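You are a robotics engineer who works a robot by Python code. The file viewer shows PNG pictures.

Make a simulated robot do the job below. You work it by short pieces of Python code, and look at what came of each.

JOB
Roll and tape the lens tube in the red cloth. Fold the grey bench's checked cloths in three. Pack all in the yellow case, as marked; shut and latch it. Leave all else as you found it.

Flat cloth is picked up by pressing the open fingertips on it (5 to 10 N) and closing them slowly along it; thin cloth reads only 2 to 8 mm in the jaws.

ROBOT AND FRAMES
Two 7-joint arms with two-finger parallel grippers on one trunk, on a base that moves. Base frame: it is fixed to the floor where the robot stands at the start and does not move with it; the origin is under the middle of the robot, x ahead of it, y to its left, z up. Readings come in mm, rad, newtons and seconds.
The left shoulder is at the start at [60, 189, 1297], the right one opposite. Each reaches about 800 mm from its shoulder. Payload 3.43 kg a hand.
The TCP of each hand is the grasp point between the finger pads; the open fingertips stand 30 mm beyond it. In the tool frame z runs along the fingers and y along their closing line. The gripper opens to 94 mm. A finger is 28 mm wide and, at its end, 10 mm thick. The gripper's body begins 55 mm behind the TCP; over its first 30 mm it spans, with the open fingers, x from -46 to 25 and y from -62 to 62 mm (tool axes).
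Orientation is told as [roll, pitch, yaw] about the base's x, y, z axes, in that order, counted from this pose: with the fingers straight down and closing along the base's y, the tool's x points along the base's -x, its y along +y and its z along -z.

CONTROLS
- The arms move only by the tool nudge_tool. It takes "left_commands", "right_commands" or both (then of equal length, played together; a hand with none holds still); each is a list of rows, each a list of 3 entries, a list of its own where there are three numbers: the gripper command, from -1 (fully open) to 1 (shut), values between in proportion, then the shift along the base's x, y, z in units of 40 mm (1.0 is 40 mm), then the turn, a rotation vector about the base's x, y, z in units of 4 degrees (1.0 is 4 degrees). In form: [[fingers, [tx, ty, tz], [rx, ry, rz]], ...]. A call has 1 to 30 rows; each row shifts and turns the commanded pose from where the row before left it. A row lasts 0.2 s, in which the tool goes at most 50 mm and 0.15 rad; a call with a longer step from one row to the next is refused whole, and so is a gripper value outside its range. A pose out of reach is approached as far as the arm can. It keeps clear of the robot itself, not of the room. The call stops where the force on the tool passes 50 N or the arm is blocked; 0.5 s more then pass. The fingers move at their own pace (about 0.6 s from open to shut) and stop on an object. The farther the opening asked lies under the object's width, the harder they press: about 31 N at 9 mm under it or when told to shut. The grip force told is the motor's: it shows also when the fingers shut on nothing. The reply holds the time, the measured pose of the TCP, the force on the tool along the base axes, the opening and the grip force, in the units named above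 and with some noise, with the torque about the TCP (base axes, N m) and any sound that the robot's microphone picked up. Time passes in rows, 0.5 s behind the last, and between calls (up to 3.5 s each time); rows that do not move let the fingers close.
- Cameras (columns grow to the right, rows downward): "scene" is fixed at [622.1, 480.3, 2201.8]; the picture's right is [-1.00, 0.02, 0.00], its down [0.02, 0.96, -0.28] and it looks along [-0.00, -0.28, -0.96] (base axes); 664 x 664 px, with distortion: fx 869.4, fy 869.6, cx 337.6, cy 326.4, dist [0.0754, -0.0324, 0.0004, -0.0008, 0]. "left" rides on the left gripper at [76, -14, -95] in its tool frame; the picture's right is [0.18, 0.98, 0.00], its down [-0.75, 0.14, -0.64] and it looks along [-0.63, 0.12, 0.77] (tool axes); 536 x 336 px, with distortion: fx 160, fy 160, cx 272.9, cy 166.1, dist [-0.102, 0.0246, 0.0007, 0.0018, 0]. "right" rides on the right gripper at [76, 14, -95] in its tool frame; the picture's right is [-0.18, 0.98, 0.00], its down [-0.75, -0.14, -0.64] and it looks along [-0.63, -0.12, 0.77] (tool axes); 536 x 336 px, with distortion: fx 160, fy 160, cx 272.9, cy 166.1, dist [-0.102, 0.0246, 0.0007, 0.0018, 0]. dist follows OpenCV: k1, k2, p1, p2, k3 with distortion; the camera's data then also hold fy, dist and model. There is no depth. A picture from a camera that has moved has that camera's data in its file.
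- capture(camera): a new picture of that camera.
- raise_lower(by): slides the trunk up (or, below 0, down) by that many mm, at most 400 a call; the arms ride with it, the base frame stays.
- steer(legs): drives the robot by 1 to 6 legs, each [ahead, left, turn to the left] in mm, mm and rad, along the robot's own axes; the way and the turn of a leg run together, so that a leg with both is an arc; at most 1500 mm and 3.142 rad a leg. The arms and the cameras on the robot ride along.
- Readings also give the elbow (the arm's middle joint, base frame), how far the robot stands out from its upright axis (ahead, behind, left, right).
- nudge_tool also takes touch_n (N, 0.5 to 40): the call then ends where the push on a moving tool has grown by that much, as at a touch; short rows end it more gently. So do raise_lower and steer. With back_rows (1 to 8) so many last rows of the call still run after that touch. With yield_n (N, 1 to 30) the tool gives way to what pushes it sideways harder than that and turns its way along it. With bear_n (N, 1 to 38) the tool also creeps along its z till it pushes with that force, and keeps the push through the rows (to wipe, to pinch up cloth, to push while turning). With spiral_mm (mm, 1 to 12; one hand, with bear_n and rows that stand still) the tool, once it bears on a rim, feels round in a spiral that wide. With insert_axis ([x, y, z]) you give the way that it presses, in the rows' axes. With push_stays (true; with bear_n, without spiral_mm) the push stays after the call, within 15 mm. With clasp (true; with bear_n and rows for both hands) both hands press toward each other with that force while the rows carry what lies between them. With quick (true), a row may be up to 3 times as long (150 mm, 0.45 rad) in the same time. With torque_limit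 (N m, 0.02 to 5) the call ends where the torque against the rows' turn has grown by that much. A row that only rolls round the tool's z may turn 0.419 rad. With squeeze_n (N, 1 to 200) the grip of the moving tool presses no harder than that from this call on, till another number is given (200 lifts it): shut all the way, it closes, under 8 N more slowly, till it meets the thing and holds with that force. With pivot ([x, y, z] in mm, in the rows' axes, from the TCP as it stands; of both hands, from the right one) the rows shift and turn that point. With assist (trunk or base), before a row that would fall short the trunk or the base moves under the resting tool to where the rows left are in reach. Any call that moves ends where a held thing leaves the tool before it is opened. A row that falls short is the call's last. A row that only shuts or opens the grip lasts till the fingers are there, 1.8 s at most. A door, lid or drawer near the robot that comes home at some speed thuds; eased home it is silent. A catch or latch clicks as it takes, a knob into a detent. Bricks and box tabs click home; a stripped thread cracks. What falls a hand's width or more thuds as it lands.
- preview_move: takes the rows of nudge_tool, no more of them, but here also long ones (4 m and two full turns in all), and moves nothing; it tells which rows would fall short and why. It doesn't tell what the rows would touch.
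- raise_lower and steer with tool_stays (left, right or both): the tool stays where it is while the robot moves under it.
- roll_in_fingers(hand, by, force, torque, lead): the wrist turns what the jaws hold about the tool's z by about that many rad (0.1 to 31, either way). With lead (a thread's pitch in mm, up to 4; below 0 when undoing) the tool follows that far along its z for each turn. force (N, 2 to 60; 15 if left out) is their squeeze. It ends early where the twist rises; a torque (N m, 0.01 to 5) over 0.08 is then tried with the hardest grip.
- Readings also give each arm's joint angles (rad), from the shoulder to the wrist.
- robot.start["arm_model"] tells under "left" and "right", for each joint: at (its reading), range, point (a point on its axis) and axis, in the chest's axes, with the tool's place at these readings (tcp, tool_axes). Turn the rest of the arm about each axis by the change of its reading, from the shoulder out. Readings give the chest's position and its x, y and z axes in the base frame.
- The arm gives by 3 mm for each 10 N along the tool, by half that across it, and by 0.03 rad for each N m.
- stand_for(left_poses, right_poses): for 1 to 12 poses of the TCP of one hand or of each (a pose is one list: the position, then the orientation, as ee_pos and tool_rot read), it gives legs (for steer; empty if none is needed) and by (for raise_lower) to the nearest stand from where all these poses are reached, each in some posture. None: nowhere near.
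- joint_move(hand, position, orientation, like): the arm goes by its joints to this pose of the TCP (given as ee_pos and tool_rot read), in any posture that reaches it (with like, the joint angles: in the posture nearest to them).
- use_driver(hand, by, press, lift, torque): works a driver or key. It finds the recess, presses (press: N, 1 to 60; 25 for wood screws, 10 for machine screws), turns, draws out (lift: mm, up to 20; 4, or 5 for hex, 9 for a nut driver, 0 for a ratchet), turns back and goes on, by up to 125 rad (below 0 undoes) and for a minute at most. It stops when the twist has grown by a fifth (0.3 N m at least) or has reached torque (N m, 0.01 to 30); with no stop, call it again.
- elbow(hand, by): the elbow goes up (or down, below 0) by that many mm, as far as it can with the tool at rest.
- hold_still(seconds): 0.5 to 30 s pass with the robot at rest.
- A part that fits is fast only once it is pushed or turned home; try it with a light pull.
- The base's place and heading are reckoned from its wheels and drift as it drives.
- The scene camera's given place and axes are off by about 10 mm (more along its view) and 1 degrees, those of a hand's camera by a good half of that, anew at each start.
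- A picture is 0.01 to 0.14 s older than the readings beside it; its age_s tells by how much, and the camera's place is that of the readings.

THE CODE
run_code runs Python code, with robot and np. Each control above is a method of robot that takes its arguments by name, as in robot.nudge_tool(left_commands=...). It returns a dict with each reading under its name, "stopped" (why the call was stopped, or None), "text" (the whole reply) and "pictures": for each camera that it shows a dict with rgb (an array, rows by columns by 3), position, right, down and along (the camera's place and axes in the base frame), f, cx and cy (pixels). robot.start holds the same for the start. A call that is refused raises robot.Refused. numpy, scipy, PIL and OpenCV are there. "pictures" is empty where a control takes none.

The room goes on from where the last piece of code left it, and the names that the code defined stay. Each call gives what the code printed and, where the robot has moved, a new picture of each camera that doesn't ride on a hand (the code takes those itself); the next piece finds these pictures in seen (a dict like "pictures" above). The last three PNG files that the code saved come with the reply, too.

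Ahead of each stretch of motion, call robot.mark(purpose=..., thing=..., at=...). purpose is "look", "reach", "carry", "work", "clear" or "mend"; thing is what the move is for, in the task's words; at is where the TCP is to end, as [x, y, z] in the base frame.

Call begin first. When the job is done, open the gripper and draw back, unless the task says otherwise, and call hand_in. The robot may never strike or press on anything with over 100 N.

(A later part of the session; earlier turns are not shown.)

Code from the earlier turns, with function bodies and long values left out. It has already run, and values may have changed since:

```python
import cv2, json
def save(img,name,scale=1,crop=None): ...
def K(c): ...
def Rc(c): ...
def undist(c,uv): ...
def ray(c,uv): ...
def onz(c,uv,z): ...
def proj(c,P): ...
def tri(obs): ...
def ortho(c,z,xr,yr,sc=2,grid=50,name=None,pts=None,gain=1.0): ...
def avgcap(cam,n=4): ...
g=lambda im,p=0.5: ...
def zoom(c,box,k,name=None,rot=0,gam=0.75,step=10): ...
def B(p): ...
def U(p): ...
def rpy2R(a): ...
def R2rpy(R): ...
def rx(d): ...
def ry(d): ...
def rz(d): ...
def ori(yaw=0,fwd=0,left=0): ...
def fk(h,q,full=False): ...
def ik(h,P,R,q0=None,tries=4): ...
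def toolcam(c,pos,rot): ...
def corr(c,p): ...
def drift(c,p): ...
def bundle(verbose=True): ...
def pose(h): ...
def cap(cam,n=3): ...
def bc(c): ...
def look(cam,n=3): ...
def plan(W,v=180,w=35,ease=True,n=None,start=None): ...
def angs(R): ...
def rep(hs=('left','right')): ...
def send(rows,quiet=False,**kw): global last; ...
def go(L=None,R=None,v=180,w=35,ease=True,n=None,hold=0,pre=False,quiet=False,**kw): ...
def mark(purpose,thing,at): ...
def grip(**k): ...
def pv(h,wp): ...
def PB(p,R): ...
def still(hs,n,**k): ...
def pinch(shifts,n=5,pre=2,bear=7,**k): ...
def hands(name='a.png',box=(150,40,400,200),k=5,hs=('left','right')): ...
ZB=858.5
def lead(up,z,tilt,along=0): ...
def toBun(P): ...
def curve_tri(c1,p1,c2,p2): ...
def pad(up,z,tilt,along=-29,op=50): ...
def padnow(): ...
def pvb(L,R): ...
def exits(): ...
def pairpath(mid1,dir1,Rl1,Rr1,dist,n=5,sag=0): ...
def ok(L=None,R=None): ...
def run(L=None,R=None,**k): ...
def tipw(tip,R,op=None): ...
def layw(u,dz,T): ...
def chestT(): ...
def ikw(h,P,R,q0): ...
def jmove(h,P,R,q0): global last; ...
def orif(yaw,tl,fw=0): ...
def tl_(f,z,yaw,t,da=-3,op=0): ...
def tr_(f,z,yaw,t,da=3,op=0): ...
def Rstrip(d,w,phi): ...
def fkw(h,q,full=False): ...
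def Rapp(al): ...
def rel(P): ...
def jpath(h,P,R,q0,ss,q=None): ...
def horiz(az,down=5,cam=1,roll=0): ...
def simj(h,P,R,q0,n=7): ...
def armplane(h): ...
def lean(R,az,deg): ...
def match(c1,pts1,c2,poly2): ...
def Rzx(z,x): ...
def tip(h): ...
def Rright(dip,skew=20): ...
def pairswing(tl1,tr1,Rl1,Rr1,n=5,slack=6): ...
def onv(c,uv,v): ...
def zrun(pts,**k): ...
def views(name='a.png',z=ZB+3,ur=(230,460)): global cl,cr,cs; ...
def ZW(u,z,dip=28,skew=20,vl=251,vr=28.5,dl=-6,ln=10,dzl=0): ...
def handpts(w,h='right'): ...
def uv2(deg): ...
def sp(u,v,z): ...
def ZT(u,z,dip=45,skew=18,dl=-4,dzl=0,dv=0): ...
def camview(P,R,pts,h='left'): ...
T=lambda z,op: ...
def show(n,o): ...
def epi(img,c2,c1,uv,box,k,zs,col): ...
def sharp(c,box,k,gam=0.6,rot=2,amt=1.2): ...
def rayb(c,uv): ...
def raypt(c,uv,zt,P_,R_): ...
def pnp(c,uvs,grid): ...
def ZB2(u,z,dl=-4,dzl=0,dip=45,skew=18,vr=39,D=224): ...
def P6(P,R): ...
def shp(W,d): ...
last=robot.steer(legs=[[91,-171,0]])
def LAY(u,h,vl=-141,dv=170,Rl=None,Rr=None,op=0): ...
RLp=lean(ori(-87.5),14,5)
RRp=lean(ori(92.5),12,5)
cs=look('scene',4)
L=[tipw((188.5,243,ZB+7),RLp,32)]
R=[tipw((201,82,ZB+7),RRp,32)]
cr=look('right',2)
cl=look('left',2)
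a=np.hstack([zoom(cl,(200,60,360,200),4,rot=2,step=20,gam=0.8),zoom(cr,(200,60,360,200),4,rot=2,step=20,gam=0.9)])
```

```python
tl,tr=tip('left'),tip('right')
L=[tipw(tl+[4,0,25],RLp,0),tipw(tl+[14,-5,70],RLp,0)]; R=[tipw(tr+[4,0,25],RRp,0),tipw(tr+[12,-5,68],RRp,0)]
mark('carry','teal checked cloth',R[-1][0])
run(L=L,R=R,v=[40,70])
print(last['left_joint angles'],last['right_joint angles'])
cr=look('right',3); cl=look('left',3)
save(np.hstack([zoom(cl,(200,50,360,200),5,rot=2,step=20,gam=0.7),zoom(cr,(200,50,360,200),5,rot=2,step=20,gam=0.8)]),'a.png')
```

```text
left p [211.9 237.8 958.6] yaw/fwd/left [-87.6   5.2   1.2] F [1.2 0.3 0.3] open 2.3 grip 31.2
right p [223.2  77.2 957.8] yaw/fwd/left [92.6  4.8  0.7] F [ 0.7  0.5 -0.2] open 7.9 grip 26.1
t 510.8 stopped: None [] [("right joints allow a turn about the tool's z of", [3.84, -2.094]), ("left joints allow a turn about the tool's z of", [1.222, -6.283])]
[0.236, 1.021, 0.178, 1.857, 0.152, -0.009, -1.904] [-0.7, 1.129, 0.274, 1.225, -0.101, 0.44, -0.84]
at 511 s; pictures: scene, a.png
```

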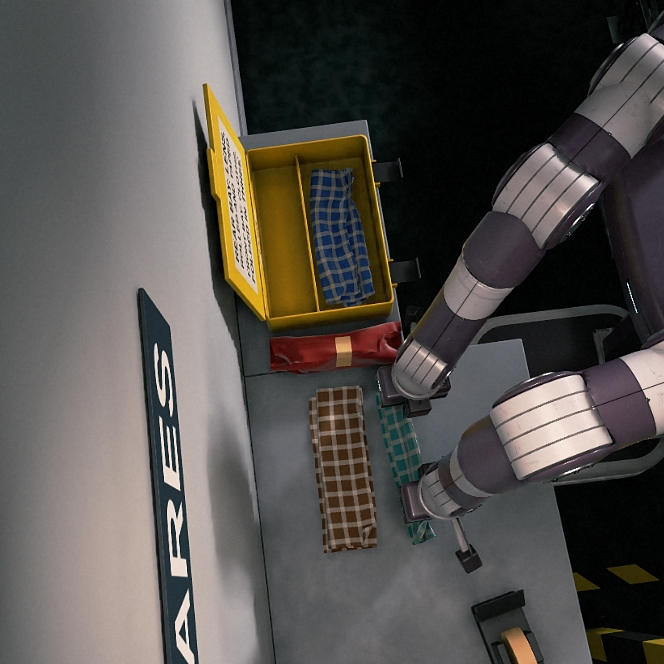

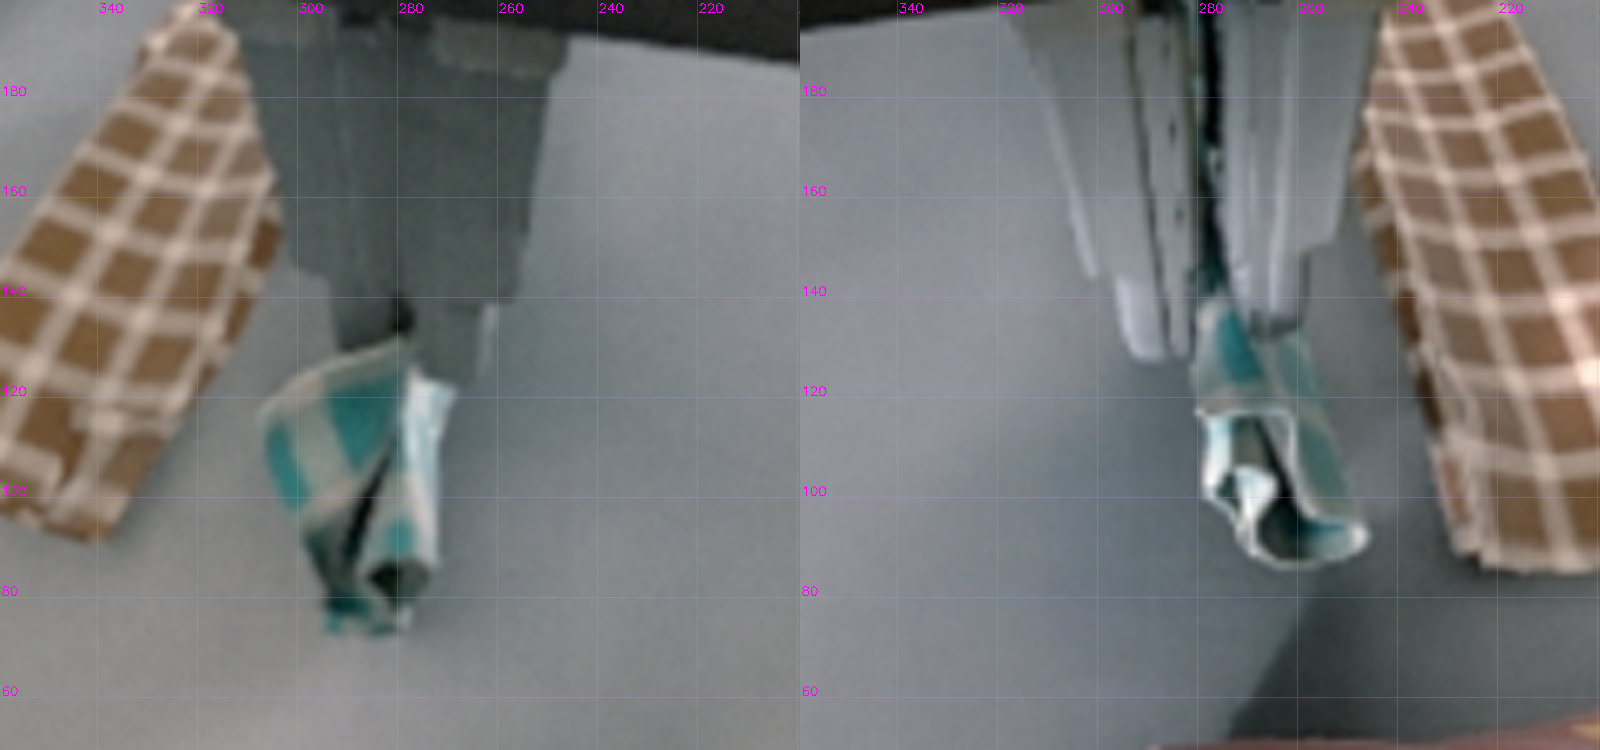

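```python
cr=look('right',6); cl=look('left',6); cs=look('scene',5)
save(np.hstack([sharp(cl,(255,60,325,145),11,0.8),sharp(cr,(235,70,300,155),11,0.8)]),'a.png')
save(zoom(cs,(365,375,465,560),6,step=20,gam=0.65),'b.png')
for uv in [(293,74),(280,74),(280,84),(308,117),(272,120),(274,100)]: print(uv,[(onv(cl,uv,v)-tip('left')).round().tolist() for v in (270,283)])
```

```text
(293, 74) [[43.0, 32.0, -174.0], [16.0, 45.0, -62.0]]
(280, 74) [[15.0, 32.0, -135.0], [-1.0, 45.0, -39.0]]
(280, 84) [[6.0, 32.0, -63.0], [-7.0, 45.0, 6.0]]
(308, 117) [[14.0, 32.0, 22.0], [-2.0, 45.0, 60.0]]
(272, 120) [[-12.0, 32.0, 39.0], [-18.0, 45.0, 70.0]]
(274, 100) [[-7.0, 32.0, 1.0], [-15.0, 45.0, 46.0]]
at 511 s; pictures: a.png, b.png
```

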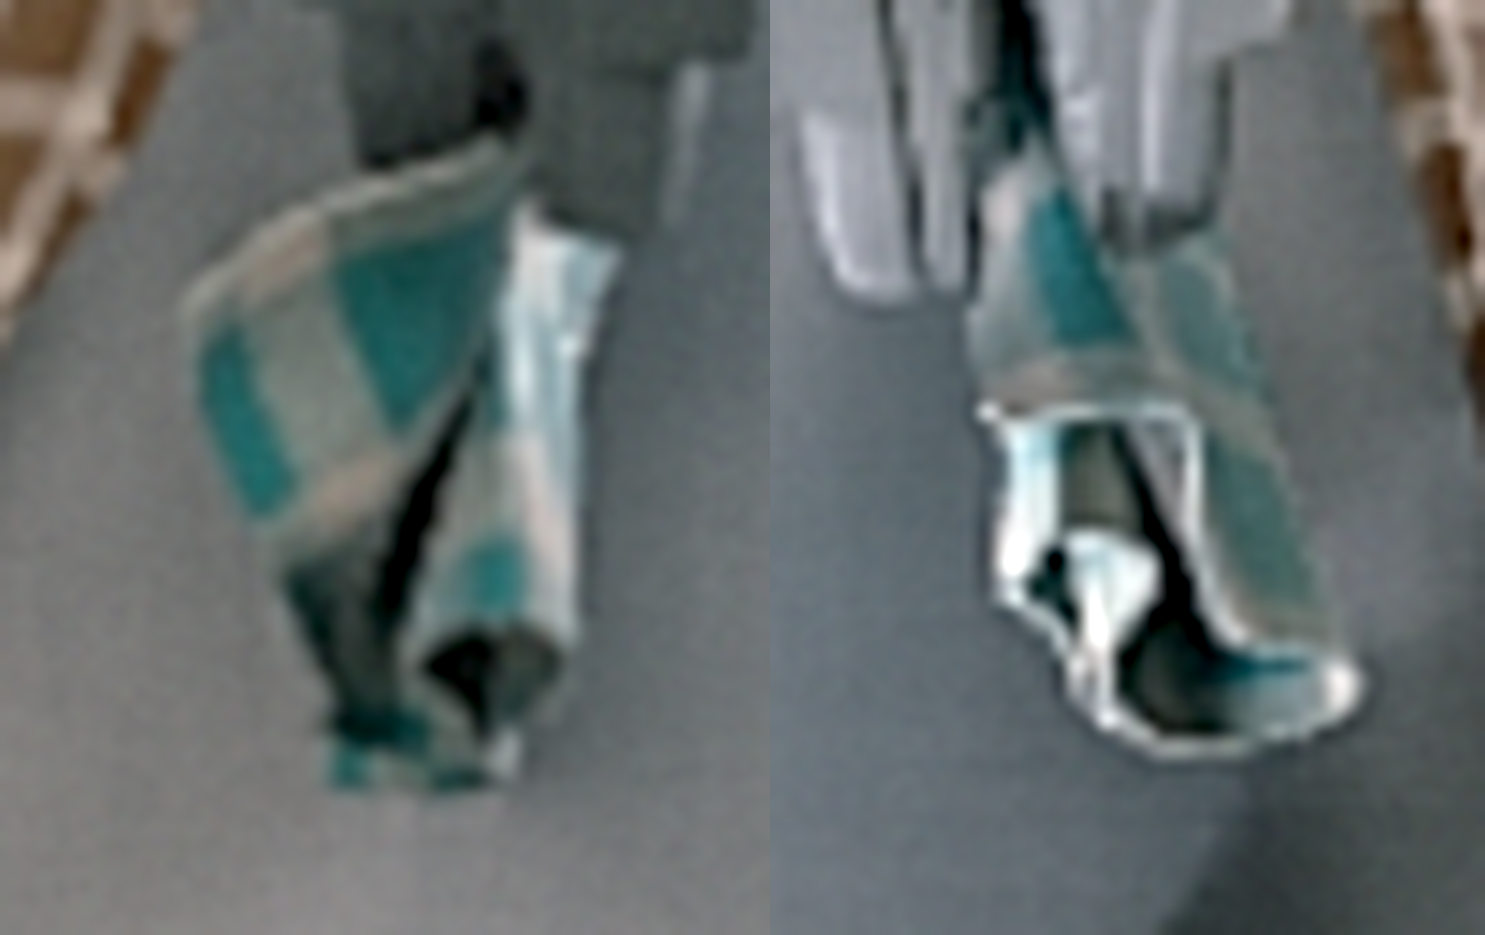

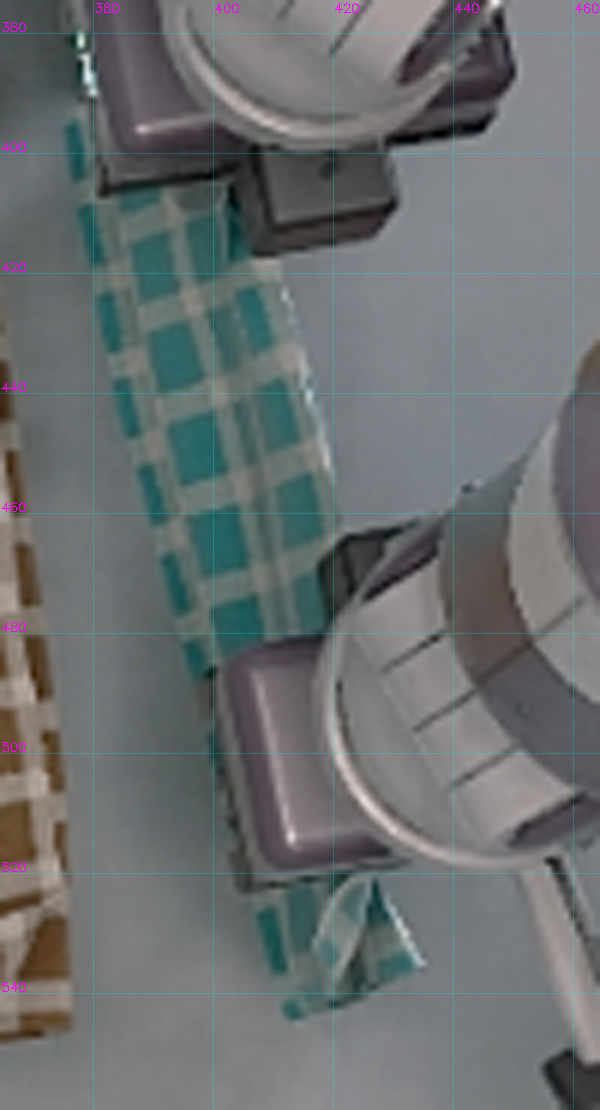

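```python
tl,tr=tip('left'),tip('right'); print(tl,tr,np.linalg.norm((tl-tr+[6,0,0])[:2]))
RLc=lean(ori(-90),-28,7); RRc=lean(ori(90),-5,7)
L=[tipw((235,190,1005),lean(ori(-88),5,5),0),tipw((280,20,1022),lean(ori(-89),-15,6),0),tipw((292,-149,1010),RLc,0)]
R=[tipw((245,30,1005),lean(ori(92),10,5),0),tipw((288,-140,1022),lean(ori(91),3,6),0),tipw((299,-309,1010),RRc,0)]
mark('carry','teal checked cloth',R[-1][0])
run(L=L,R=R,v=170)
print(last['left_joint angles'],last['right_joint angles'])
```

```text
[214.60134415 238.38804936 928.72844626] [225.69863589  77.6292761  927.90698849] 160.839564670292
left p [ 289.3 -147.4 1039.8] yaw/fwd/left [-90.    6.   -2.8] F [1.4 0.1 0.6] open 2.3 grip 31.8
right p [ 294.7 -308.9 1040. ] yaw/fwd/left [90.1  7.2 -0.4] F [0.8 0.1 0. ] open 7.9 grip 25.9
t 515.7 stopped: None [] [("right joints allow a turn about the tool's z of", [4.712, -1.222]), ("left joints allow a turn about the tool's z of", [2.094, -3.84])]
[-0.592, 1.19, -0.106, 1.332, -0.035, 0.607, -0.935] [0.178, 0.799, 0.349, 1.492, 0.045, 0.372, -1.805]
at 516 s; pictures: scene
```

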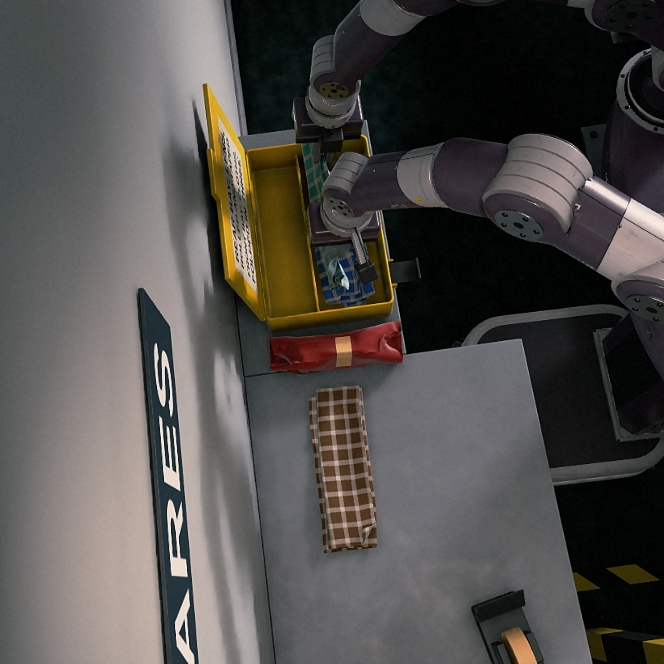

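```python
cr=look('right',4); cl=look('left',4); cs=look('scene',4)
save(np.hstack([zoom(cl,(220,40,360,190),5,rot=2,step=20,gam=0.7),zoom(cr,(200,40,340,190),5,rot=2,step=20,gam=0.8)]),'a.png')
save(zoom(cs,(270,110,400,320),5,step=20,gam=0.65),'b.png')
print(proj(cs,np.array([tip('left')+[6,0,0],tip('right')])))
```

```text
[[336.03757722 248.74535638]
 [323.00616028 153.2148102 ]]
at 516 s; pictures: a.png, b.png
```

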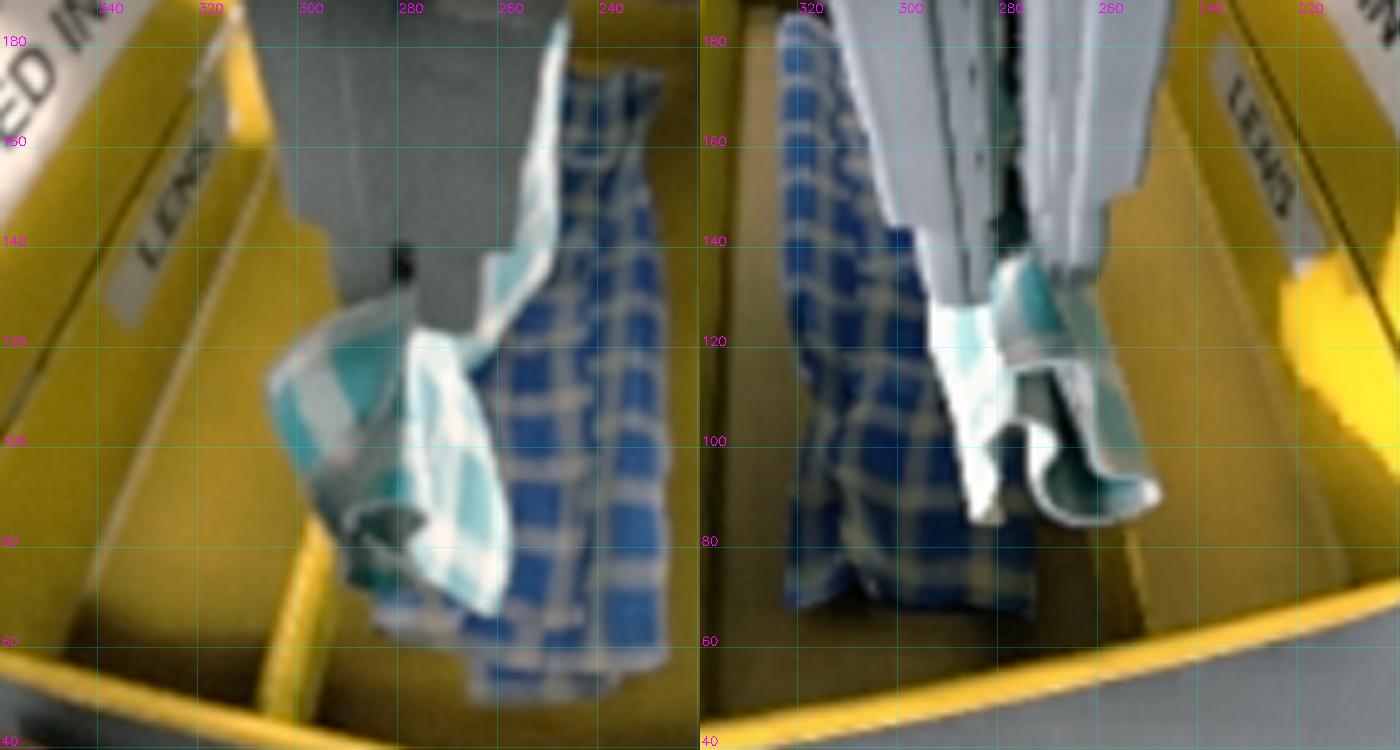

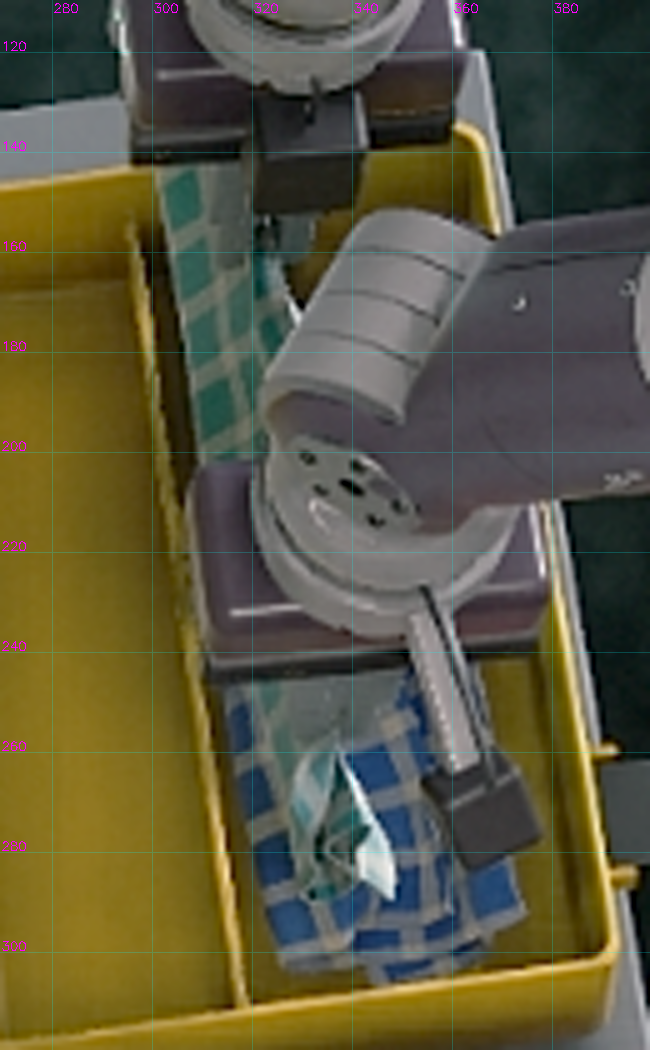

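```python
def LAY2(u,z,ln,vl=-149,dv=160,op=0):
    return tipw((u-6,vl,z),lean(ori(-90),-22,ln/np.cos(np.radians(22))),op),tipw((u+1,vl-dv,z),lean(ori(90),-5,ln),op)
W=[LAY2(358,988,18),LAY2(363,950,18),LAY2(340,938,17),LAY2(308,927,14),LAY2(281,909,11),LAY2(262,890,8)]
for w in W:
    P,R=w[1][0],w[1][1]; print((P+R@[0,-62,-55]).round(),(P+R@[0,62,-55]).round(),(P+R@[0,-62,-85]).round(),handpts(w[0],'left'))
print(ok([w[0] for w in W],[w[1] for w in W]))
print('lid',onz(cs,(225,283),1137).round(),onz(cs,(204,85),1137).round())
```

```text
[ 392. -306. 1088.] [ 274. -307. 1050.] [ 383. -306. 1116.] (array([ 267., -115., 1046.]), array([ 302.,  -58., 1092.]))
[ 397. -306. 1050.] [ 279. -307. 1012.] [ 388. -306. 1078.] (array([ 272., -115., 1008.]), array([ 307.,  -58., 1054.]))
[ 376. -307. 1037.] [ 257. -307. 1001.] [ 367. -306. 1066.] (array([ 250., -115.,  998.]), array([ 285.,  -59., 1044.]))
[ 349. -307. 1024.] [ 228. -307.  995.] [ 341. -306. 1054.] (array([ 222., -117.,  992.]), array([ 259.,  -61., 1037.]))
[ 327. -307. 1004.] [ 205. -308.  981.] [ 321. -307. 1034.] (array([ 198., -118.,  978.]), array([ 238.,  -64., 1023.]))
[ 313. -308.  983.] [ 190. -308.  966.] [ 308. -308. 1012.] (array([ 183., -120.,  964.]), array([ 225.,  -66., 1007.]))
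True
lid [ 455.  -69. 1137.] [ 458. -370. 1137.]
at 516 s; pictures: scene
```

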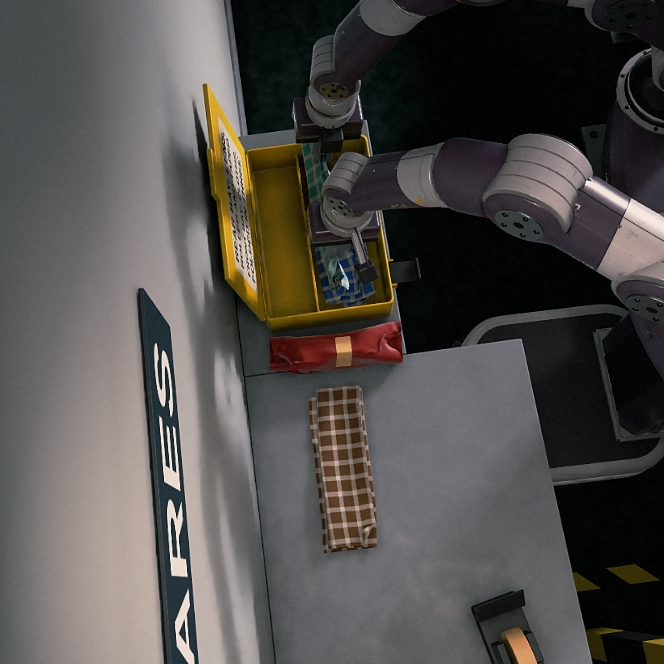

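```python
mark('carry','teal checked cloth',W[-1][1][0])
run(L=[w[0] for w in W],R=[w[1] for w in W],v=[90,60,50,50,45,35],w=25)
cr=look('right',3); cl=look('left',3); cs=look('scene',3)
save(np.hstack([zoom(cl,(200,40,380,200),4,rot=2,step=20,gam=0.7),zoom(cr,(180,40,360,200),4,rot=2,step=20,gam=0.7)]),'a.png')
ortho(cs,885,(190,430),(-390,-60),3,grid=20,gain=1.7,name='b.png')
```

```text
left p [ 251.1 -146.5  919.5] yaw/fwd/left [-90.3   7.9  -3.5] F [1.1 0.4 0.8] open 2.3 grip 30.8
right p [ 259.2 -309.   919.3] yaw/fwd/left [90.   7.8 -0.6] F [0.5 0.6 0.1] open 4.1 grip 31.0
t 520.6 stopped: None [] [("right joints allow a turn about the tool's z of", [5.236, -1.047]), ("left joints allow a turn about the tool's z of", [2.094, -3.84])]
at 521 s; pictures: scene, a.png, b.png
```

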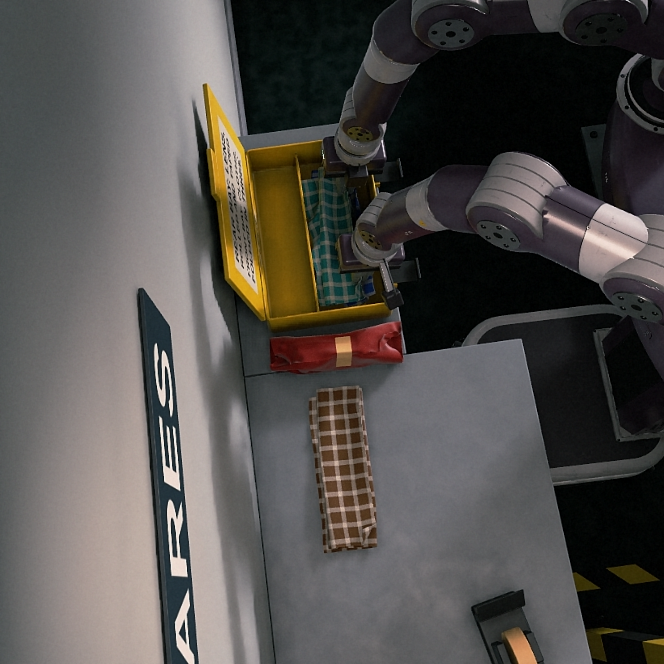

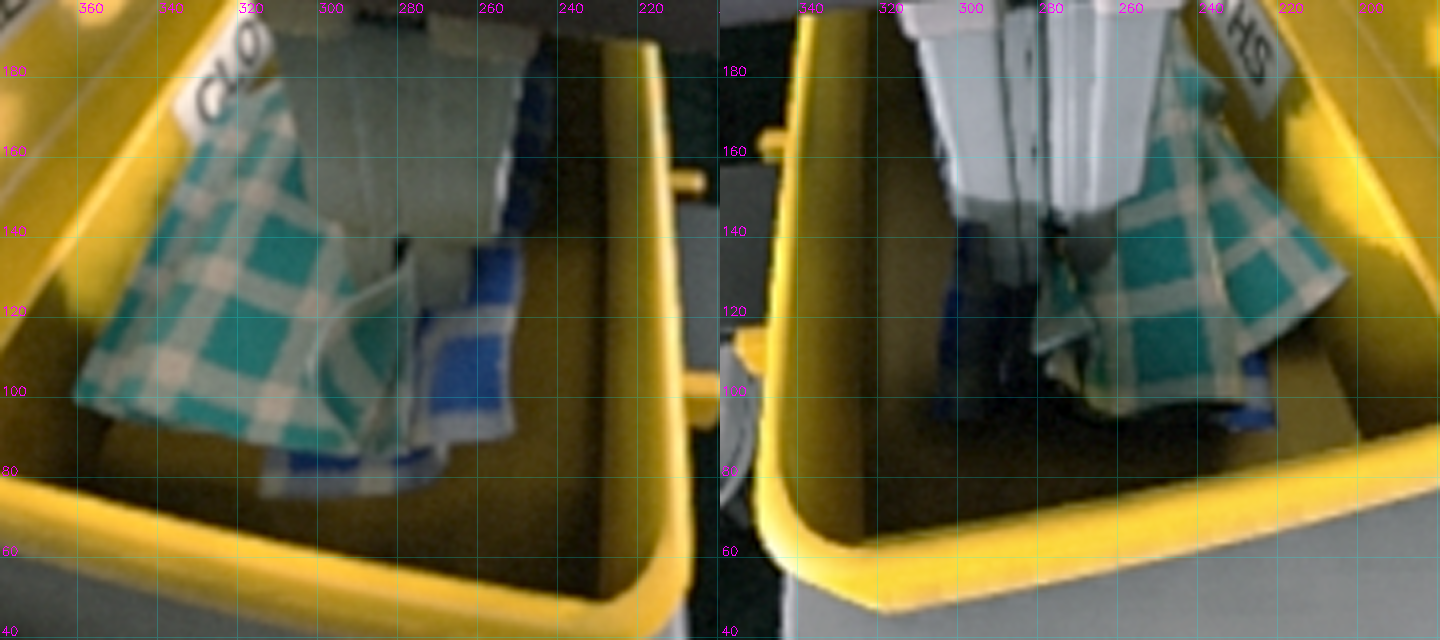

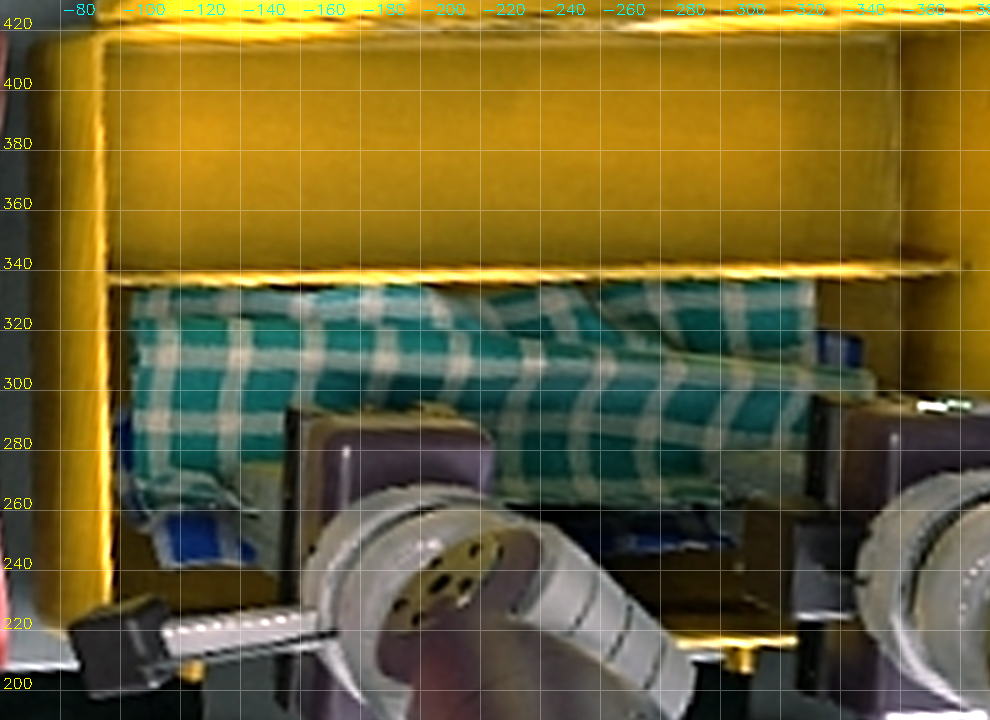

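```python
cr=look('right',8); cl=look('left',8)
def gm(c,box,k,gam,rot=2): return sharp(c,box,k,gam,rot,0.8)
save(np.hstack([gm(cl,(245,70,365,150),7,0.6),gm(cr,(195,80,310,160),7,0.45)]),'a.png')
save(gm(cr,(245,85,305,150),14,0.35),'b.png')
print(tip('left'),tip('right'))
```

```text
[ 255.23176266 -148.36413347  889.84047418] [ 263.22540967 -309.30006634  889.57881086]
at 521 s; pictures: a.png, b.png
```

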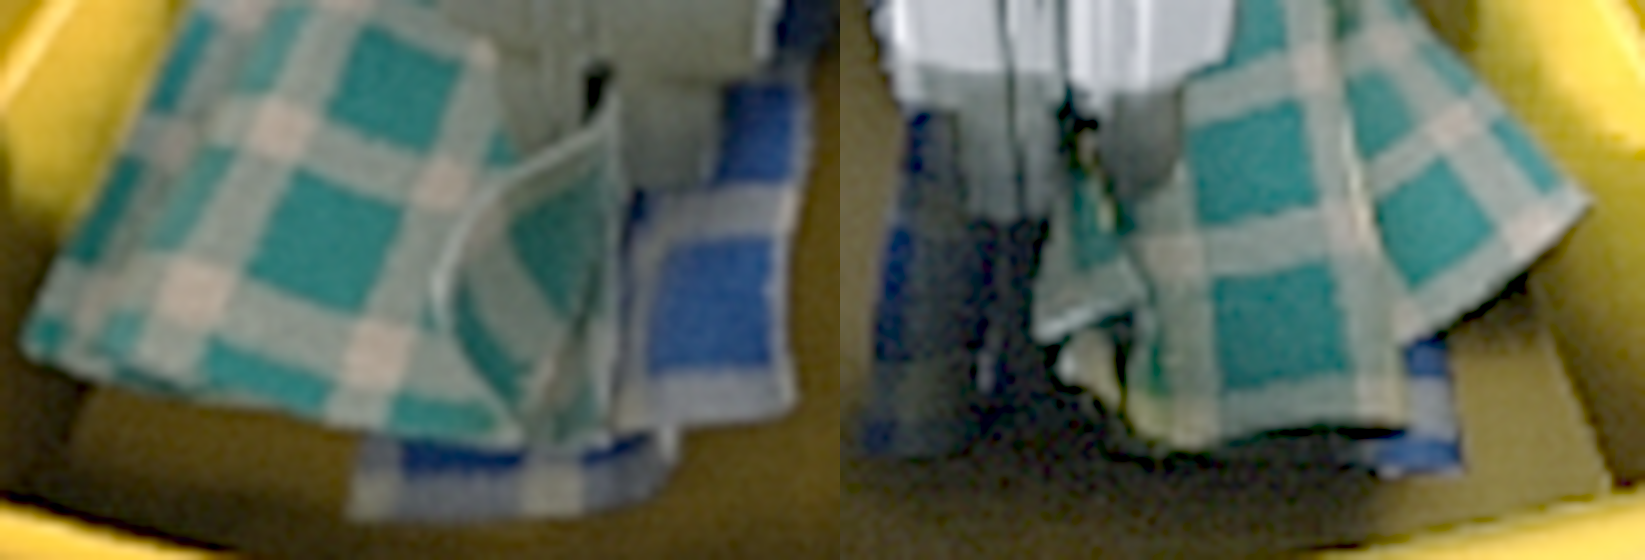

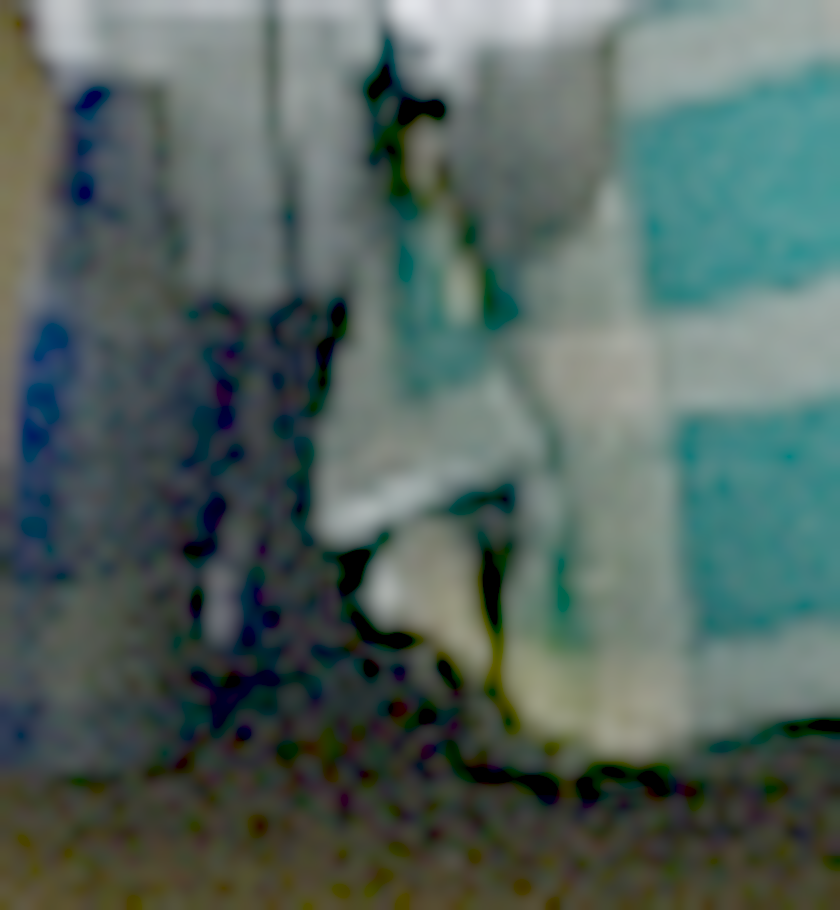

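```python
tl,tr=tip('left'),tip('right'); Rl,Rr=pose('left')[1],pose('right')[1]
L=[tipw(tl+[-1,0,1],Rl,0),tipw(tl+[-3,0,0],Rl,0),tipw(tl+[-5,0,-2],Rl,0)]
R=[tipw(tr+[4,1,13],Rr,0),tipw(tr+[16,2,12],Rr,0),tipw(tr+[15,2,-2],Rr,0)]
mark('carry','teal checked cloth',R[-1][0])
run(L=L,R=R,v=30)
cr=look('right',3); cl=look('left',3); cs=look('scene',3)
save(np.hstack([zoom(cl,(200,40,380,200),4,rot=2,step=20,gam=0.6),zoom(cr,(180,40,360,200),4,rot=2,step=20,gam=0.55)]),'a.png')
ortho(cs,885,(190,430),(-390,-60),3,grid=20,gain=1.7,name='b.png')
```

```text
left p [ 246.4 -146.5  918.3] yaw/fwd/left [-90.3   8.   -3.5] F [1.1 0.3 0.7] open 2.3 grip 30.9
right p [ 274.6 -306.6  917.6] yaw/fwd/left [90.   7.9 -0.6] F [0.5 0.4 0.1] open 4.1 grip 30.7
t 522.7 stopped: None [] [("right joints allow a turn about the tool's z of", [4.887, -1.047]), ("left joints allow a turn about the tool's z of", [2.094, -3.665])]
at 523 s; pictures: scene, a.png, b.png
```

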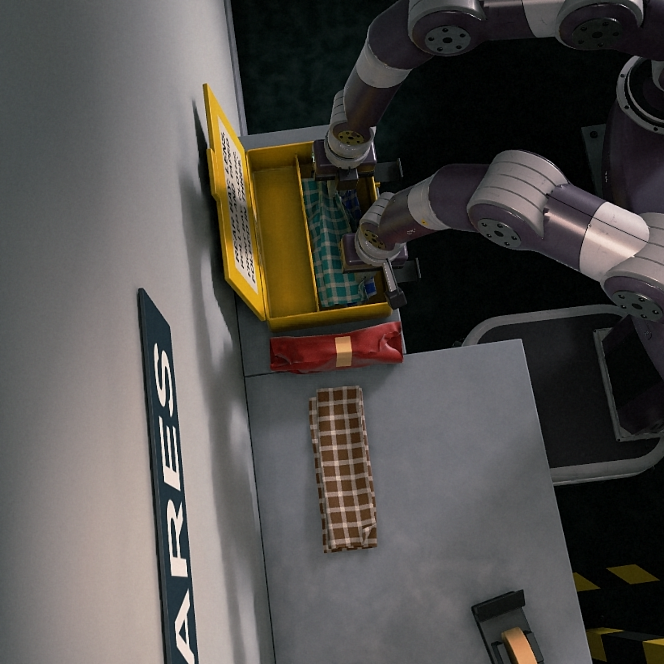

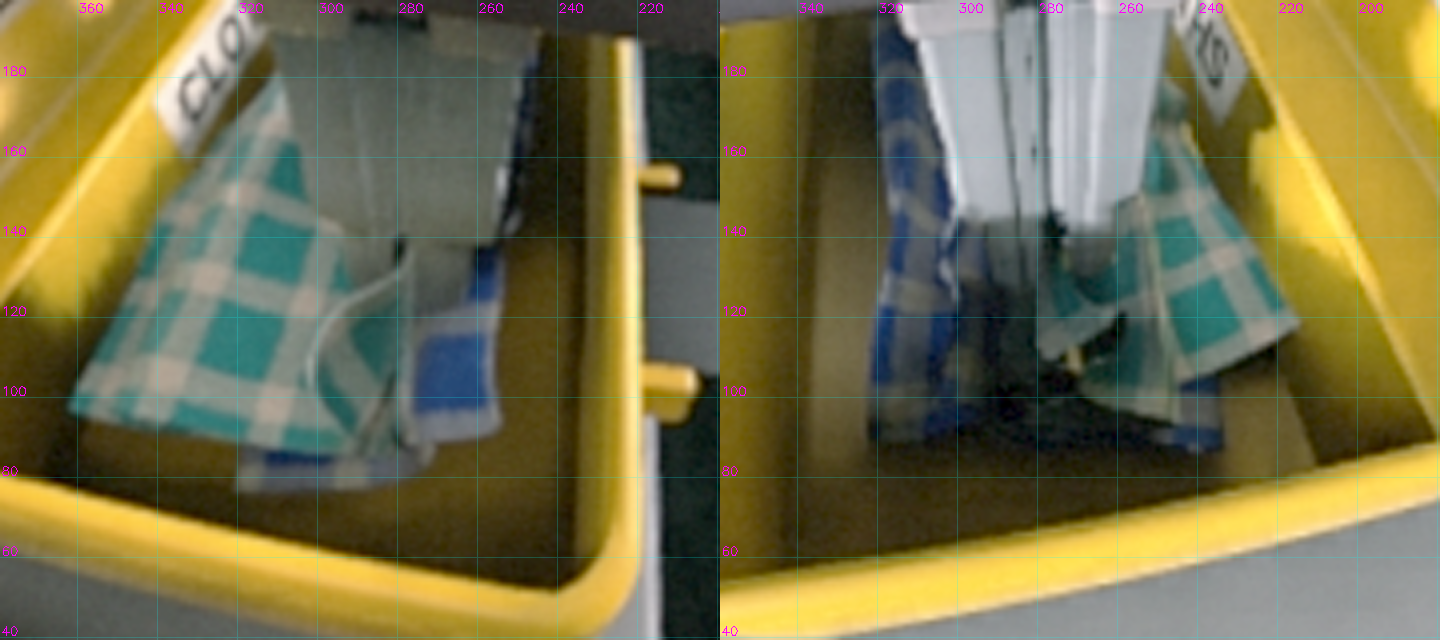

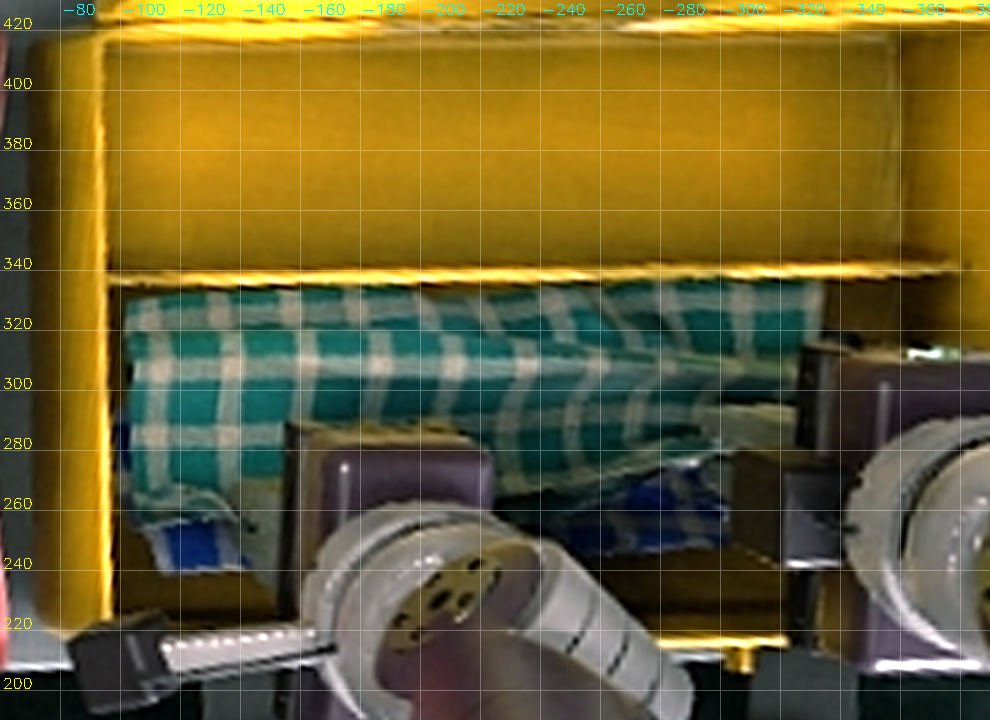

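```python
Rl,Rr=pose('left')[1],pose('right')[1]
def pair(ul,zl,ur,zr,vm=-228,D=160.5,lr=8):
    dv=np.sqrt(D**2-(ul-ur)**2-(zl-zr)**2)
    return tipw((ul-6,vm+dv/2,zl),Rl,0),tipw((ur+1,vm-dv/2,zr),lean(ori(90),-5,lr),0)
W=[pair(260,903,281,922,lr=11),pair(270,915,300,945,lr=16),pair(273,914,306,936,lr=17)]
mark('mend','teal checked cloth',W[-1][1][0])
run(L=[w[0] for w in W],R=[w[1] for w in W],v=40)
cr=look('right',3); cl=look('left',3); cs=look('scene',3)
save(np.hstack([zoom(cl,(200,40,380,200),4,rot=2,step=20,gam=0.6),zoom(cr,(180,40,360,200),4,rot=2,step=20,gam=0.55)]),'a.png')
ortho(cs,890,(190,430),(-390,-60),3,grid=20,gain=1.7,name='b.png')
```

```text
left p [ 262.7 -148.5  943.1] yaw/fwd/left [-90.3   7.9  -3.5] F [0.9 0.4 0.5] open 2.3 grip 31.2
right p [ 298.1 -304.9  964.4] yaw/fwd/left [89.7 16.9 -1.7] F [0.7 0.2 0.2] open 4.1 grip 31.1
t 525.4 stopped: None [] [("right joints allow a turn about the tool's z of", [6.283, -1.047]), ("left joints allow a turn about the tool's z of", [2.094, -3.84])]
at 526 s; pictures: scene, a.png, b.png
```

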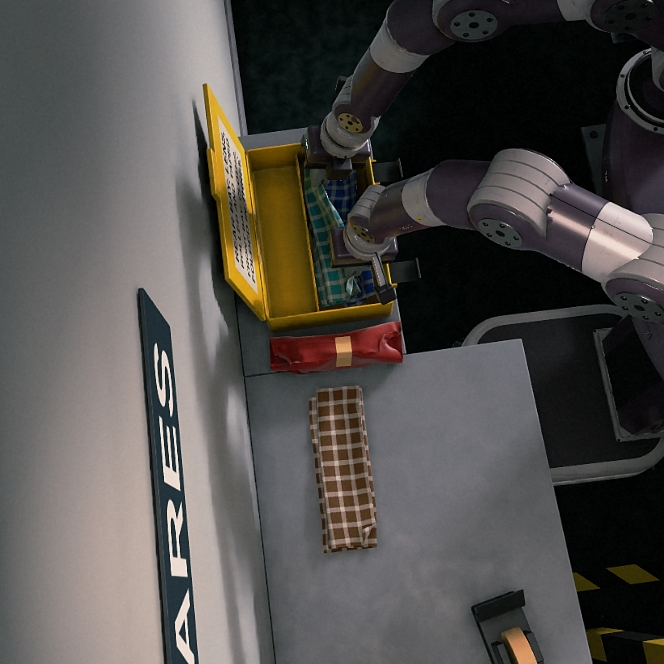

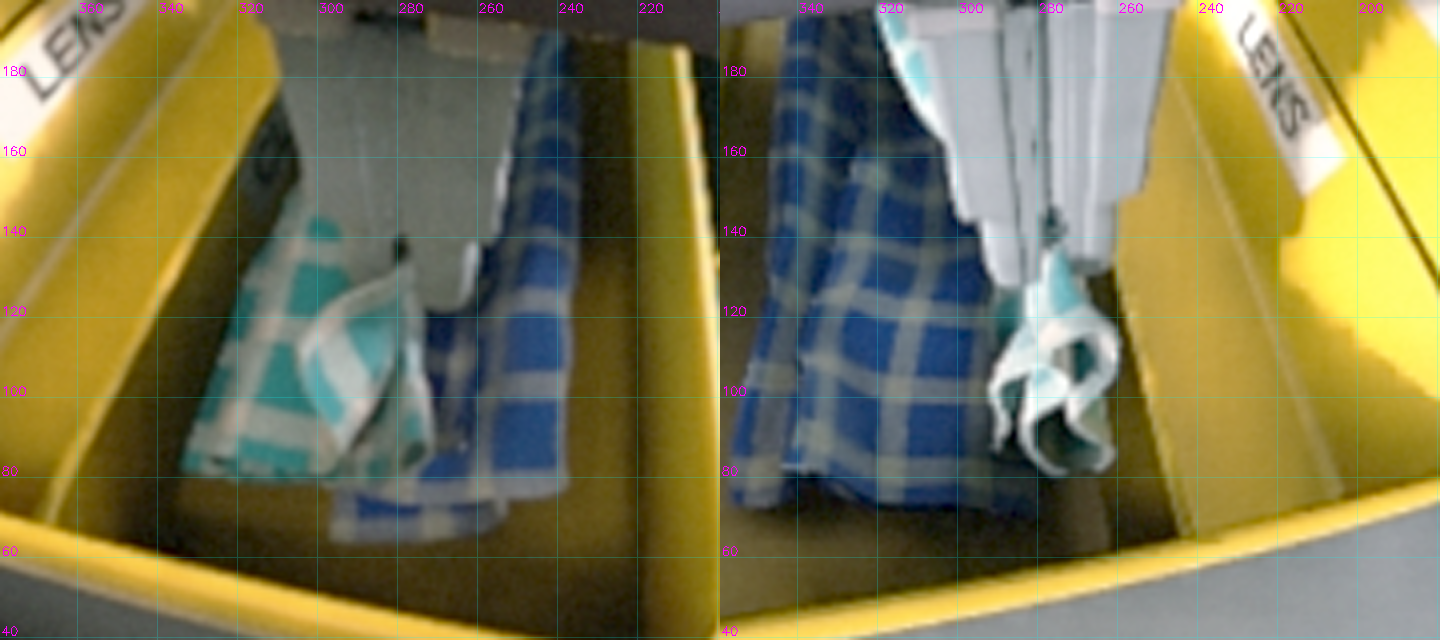

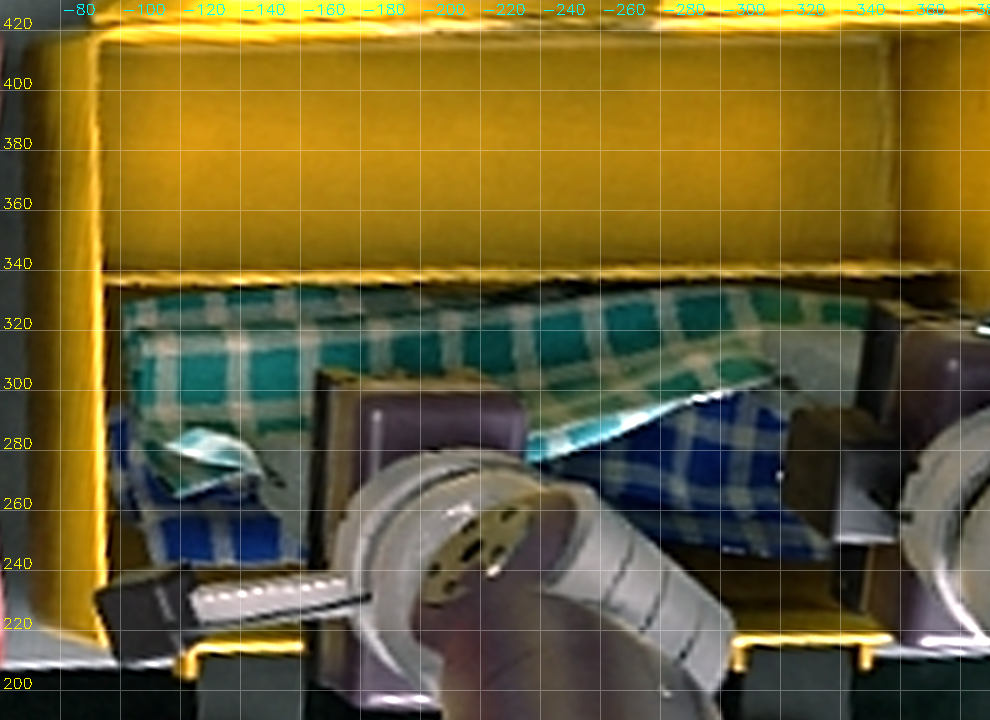

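```python
cr=look('right',8); cl=look('left',8); cs=look('scene',6)
im=gm(cr,(245,65,315,145),12,0.8)
box=(245,65,315,145);k=12
for Q,col in [((337,-334,885),(255,0,0)),((320,-336,880),(255,0,255)),((300,-338,880),(0,0,255)),((285,-340,880),(0,255,0))]:
    q=proj(cr,np.array([Q],float))[0]; print(Q,q.round())
    cv2.circle(im,(int(im.shape[1]-1-(q[0]-box[0]+0.5)*k),int(im.shape[0]-1-(q[1]-box[1]+0.5)*k)),6,col,-1)
save(np.hstack([im,zoom(cs,(290,150,370,246),10,step=20,gam=0.6)]),'a.png')
for uv in [(290,87),(291,103),(278,106),(263,85),(276,81)]: print(uv,[onv(cr,uv,v).round().tolist() for v in (-336,-343)])
```

```text
(337, -334, 885) [262.  96.]
(320, -336, 880) [278.  91.]
(300, -338, 880) [296.  87.]
(285, -340, 880) [310.  84.]
(290, 87) [[309.0, -336.0, 866.0], [301.0, -343.0, 899.0]]
(291, 103) [[295.0, -336.0, 925.0], [289.0, -343.0, 947.0]]
(278, 106) [[305.0, -336.0, 930.0], [297.0, -343.0, 952.0]]
(263, 85) [[354.0, -336.0, 835.0], [338.0, -343.0, 873.0]]
(276, 81) [[341.0, -336.0, 818.0], [327.0, -343.0, 859.0]]
at 526 s; pictures: a.png
```

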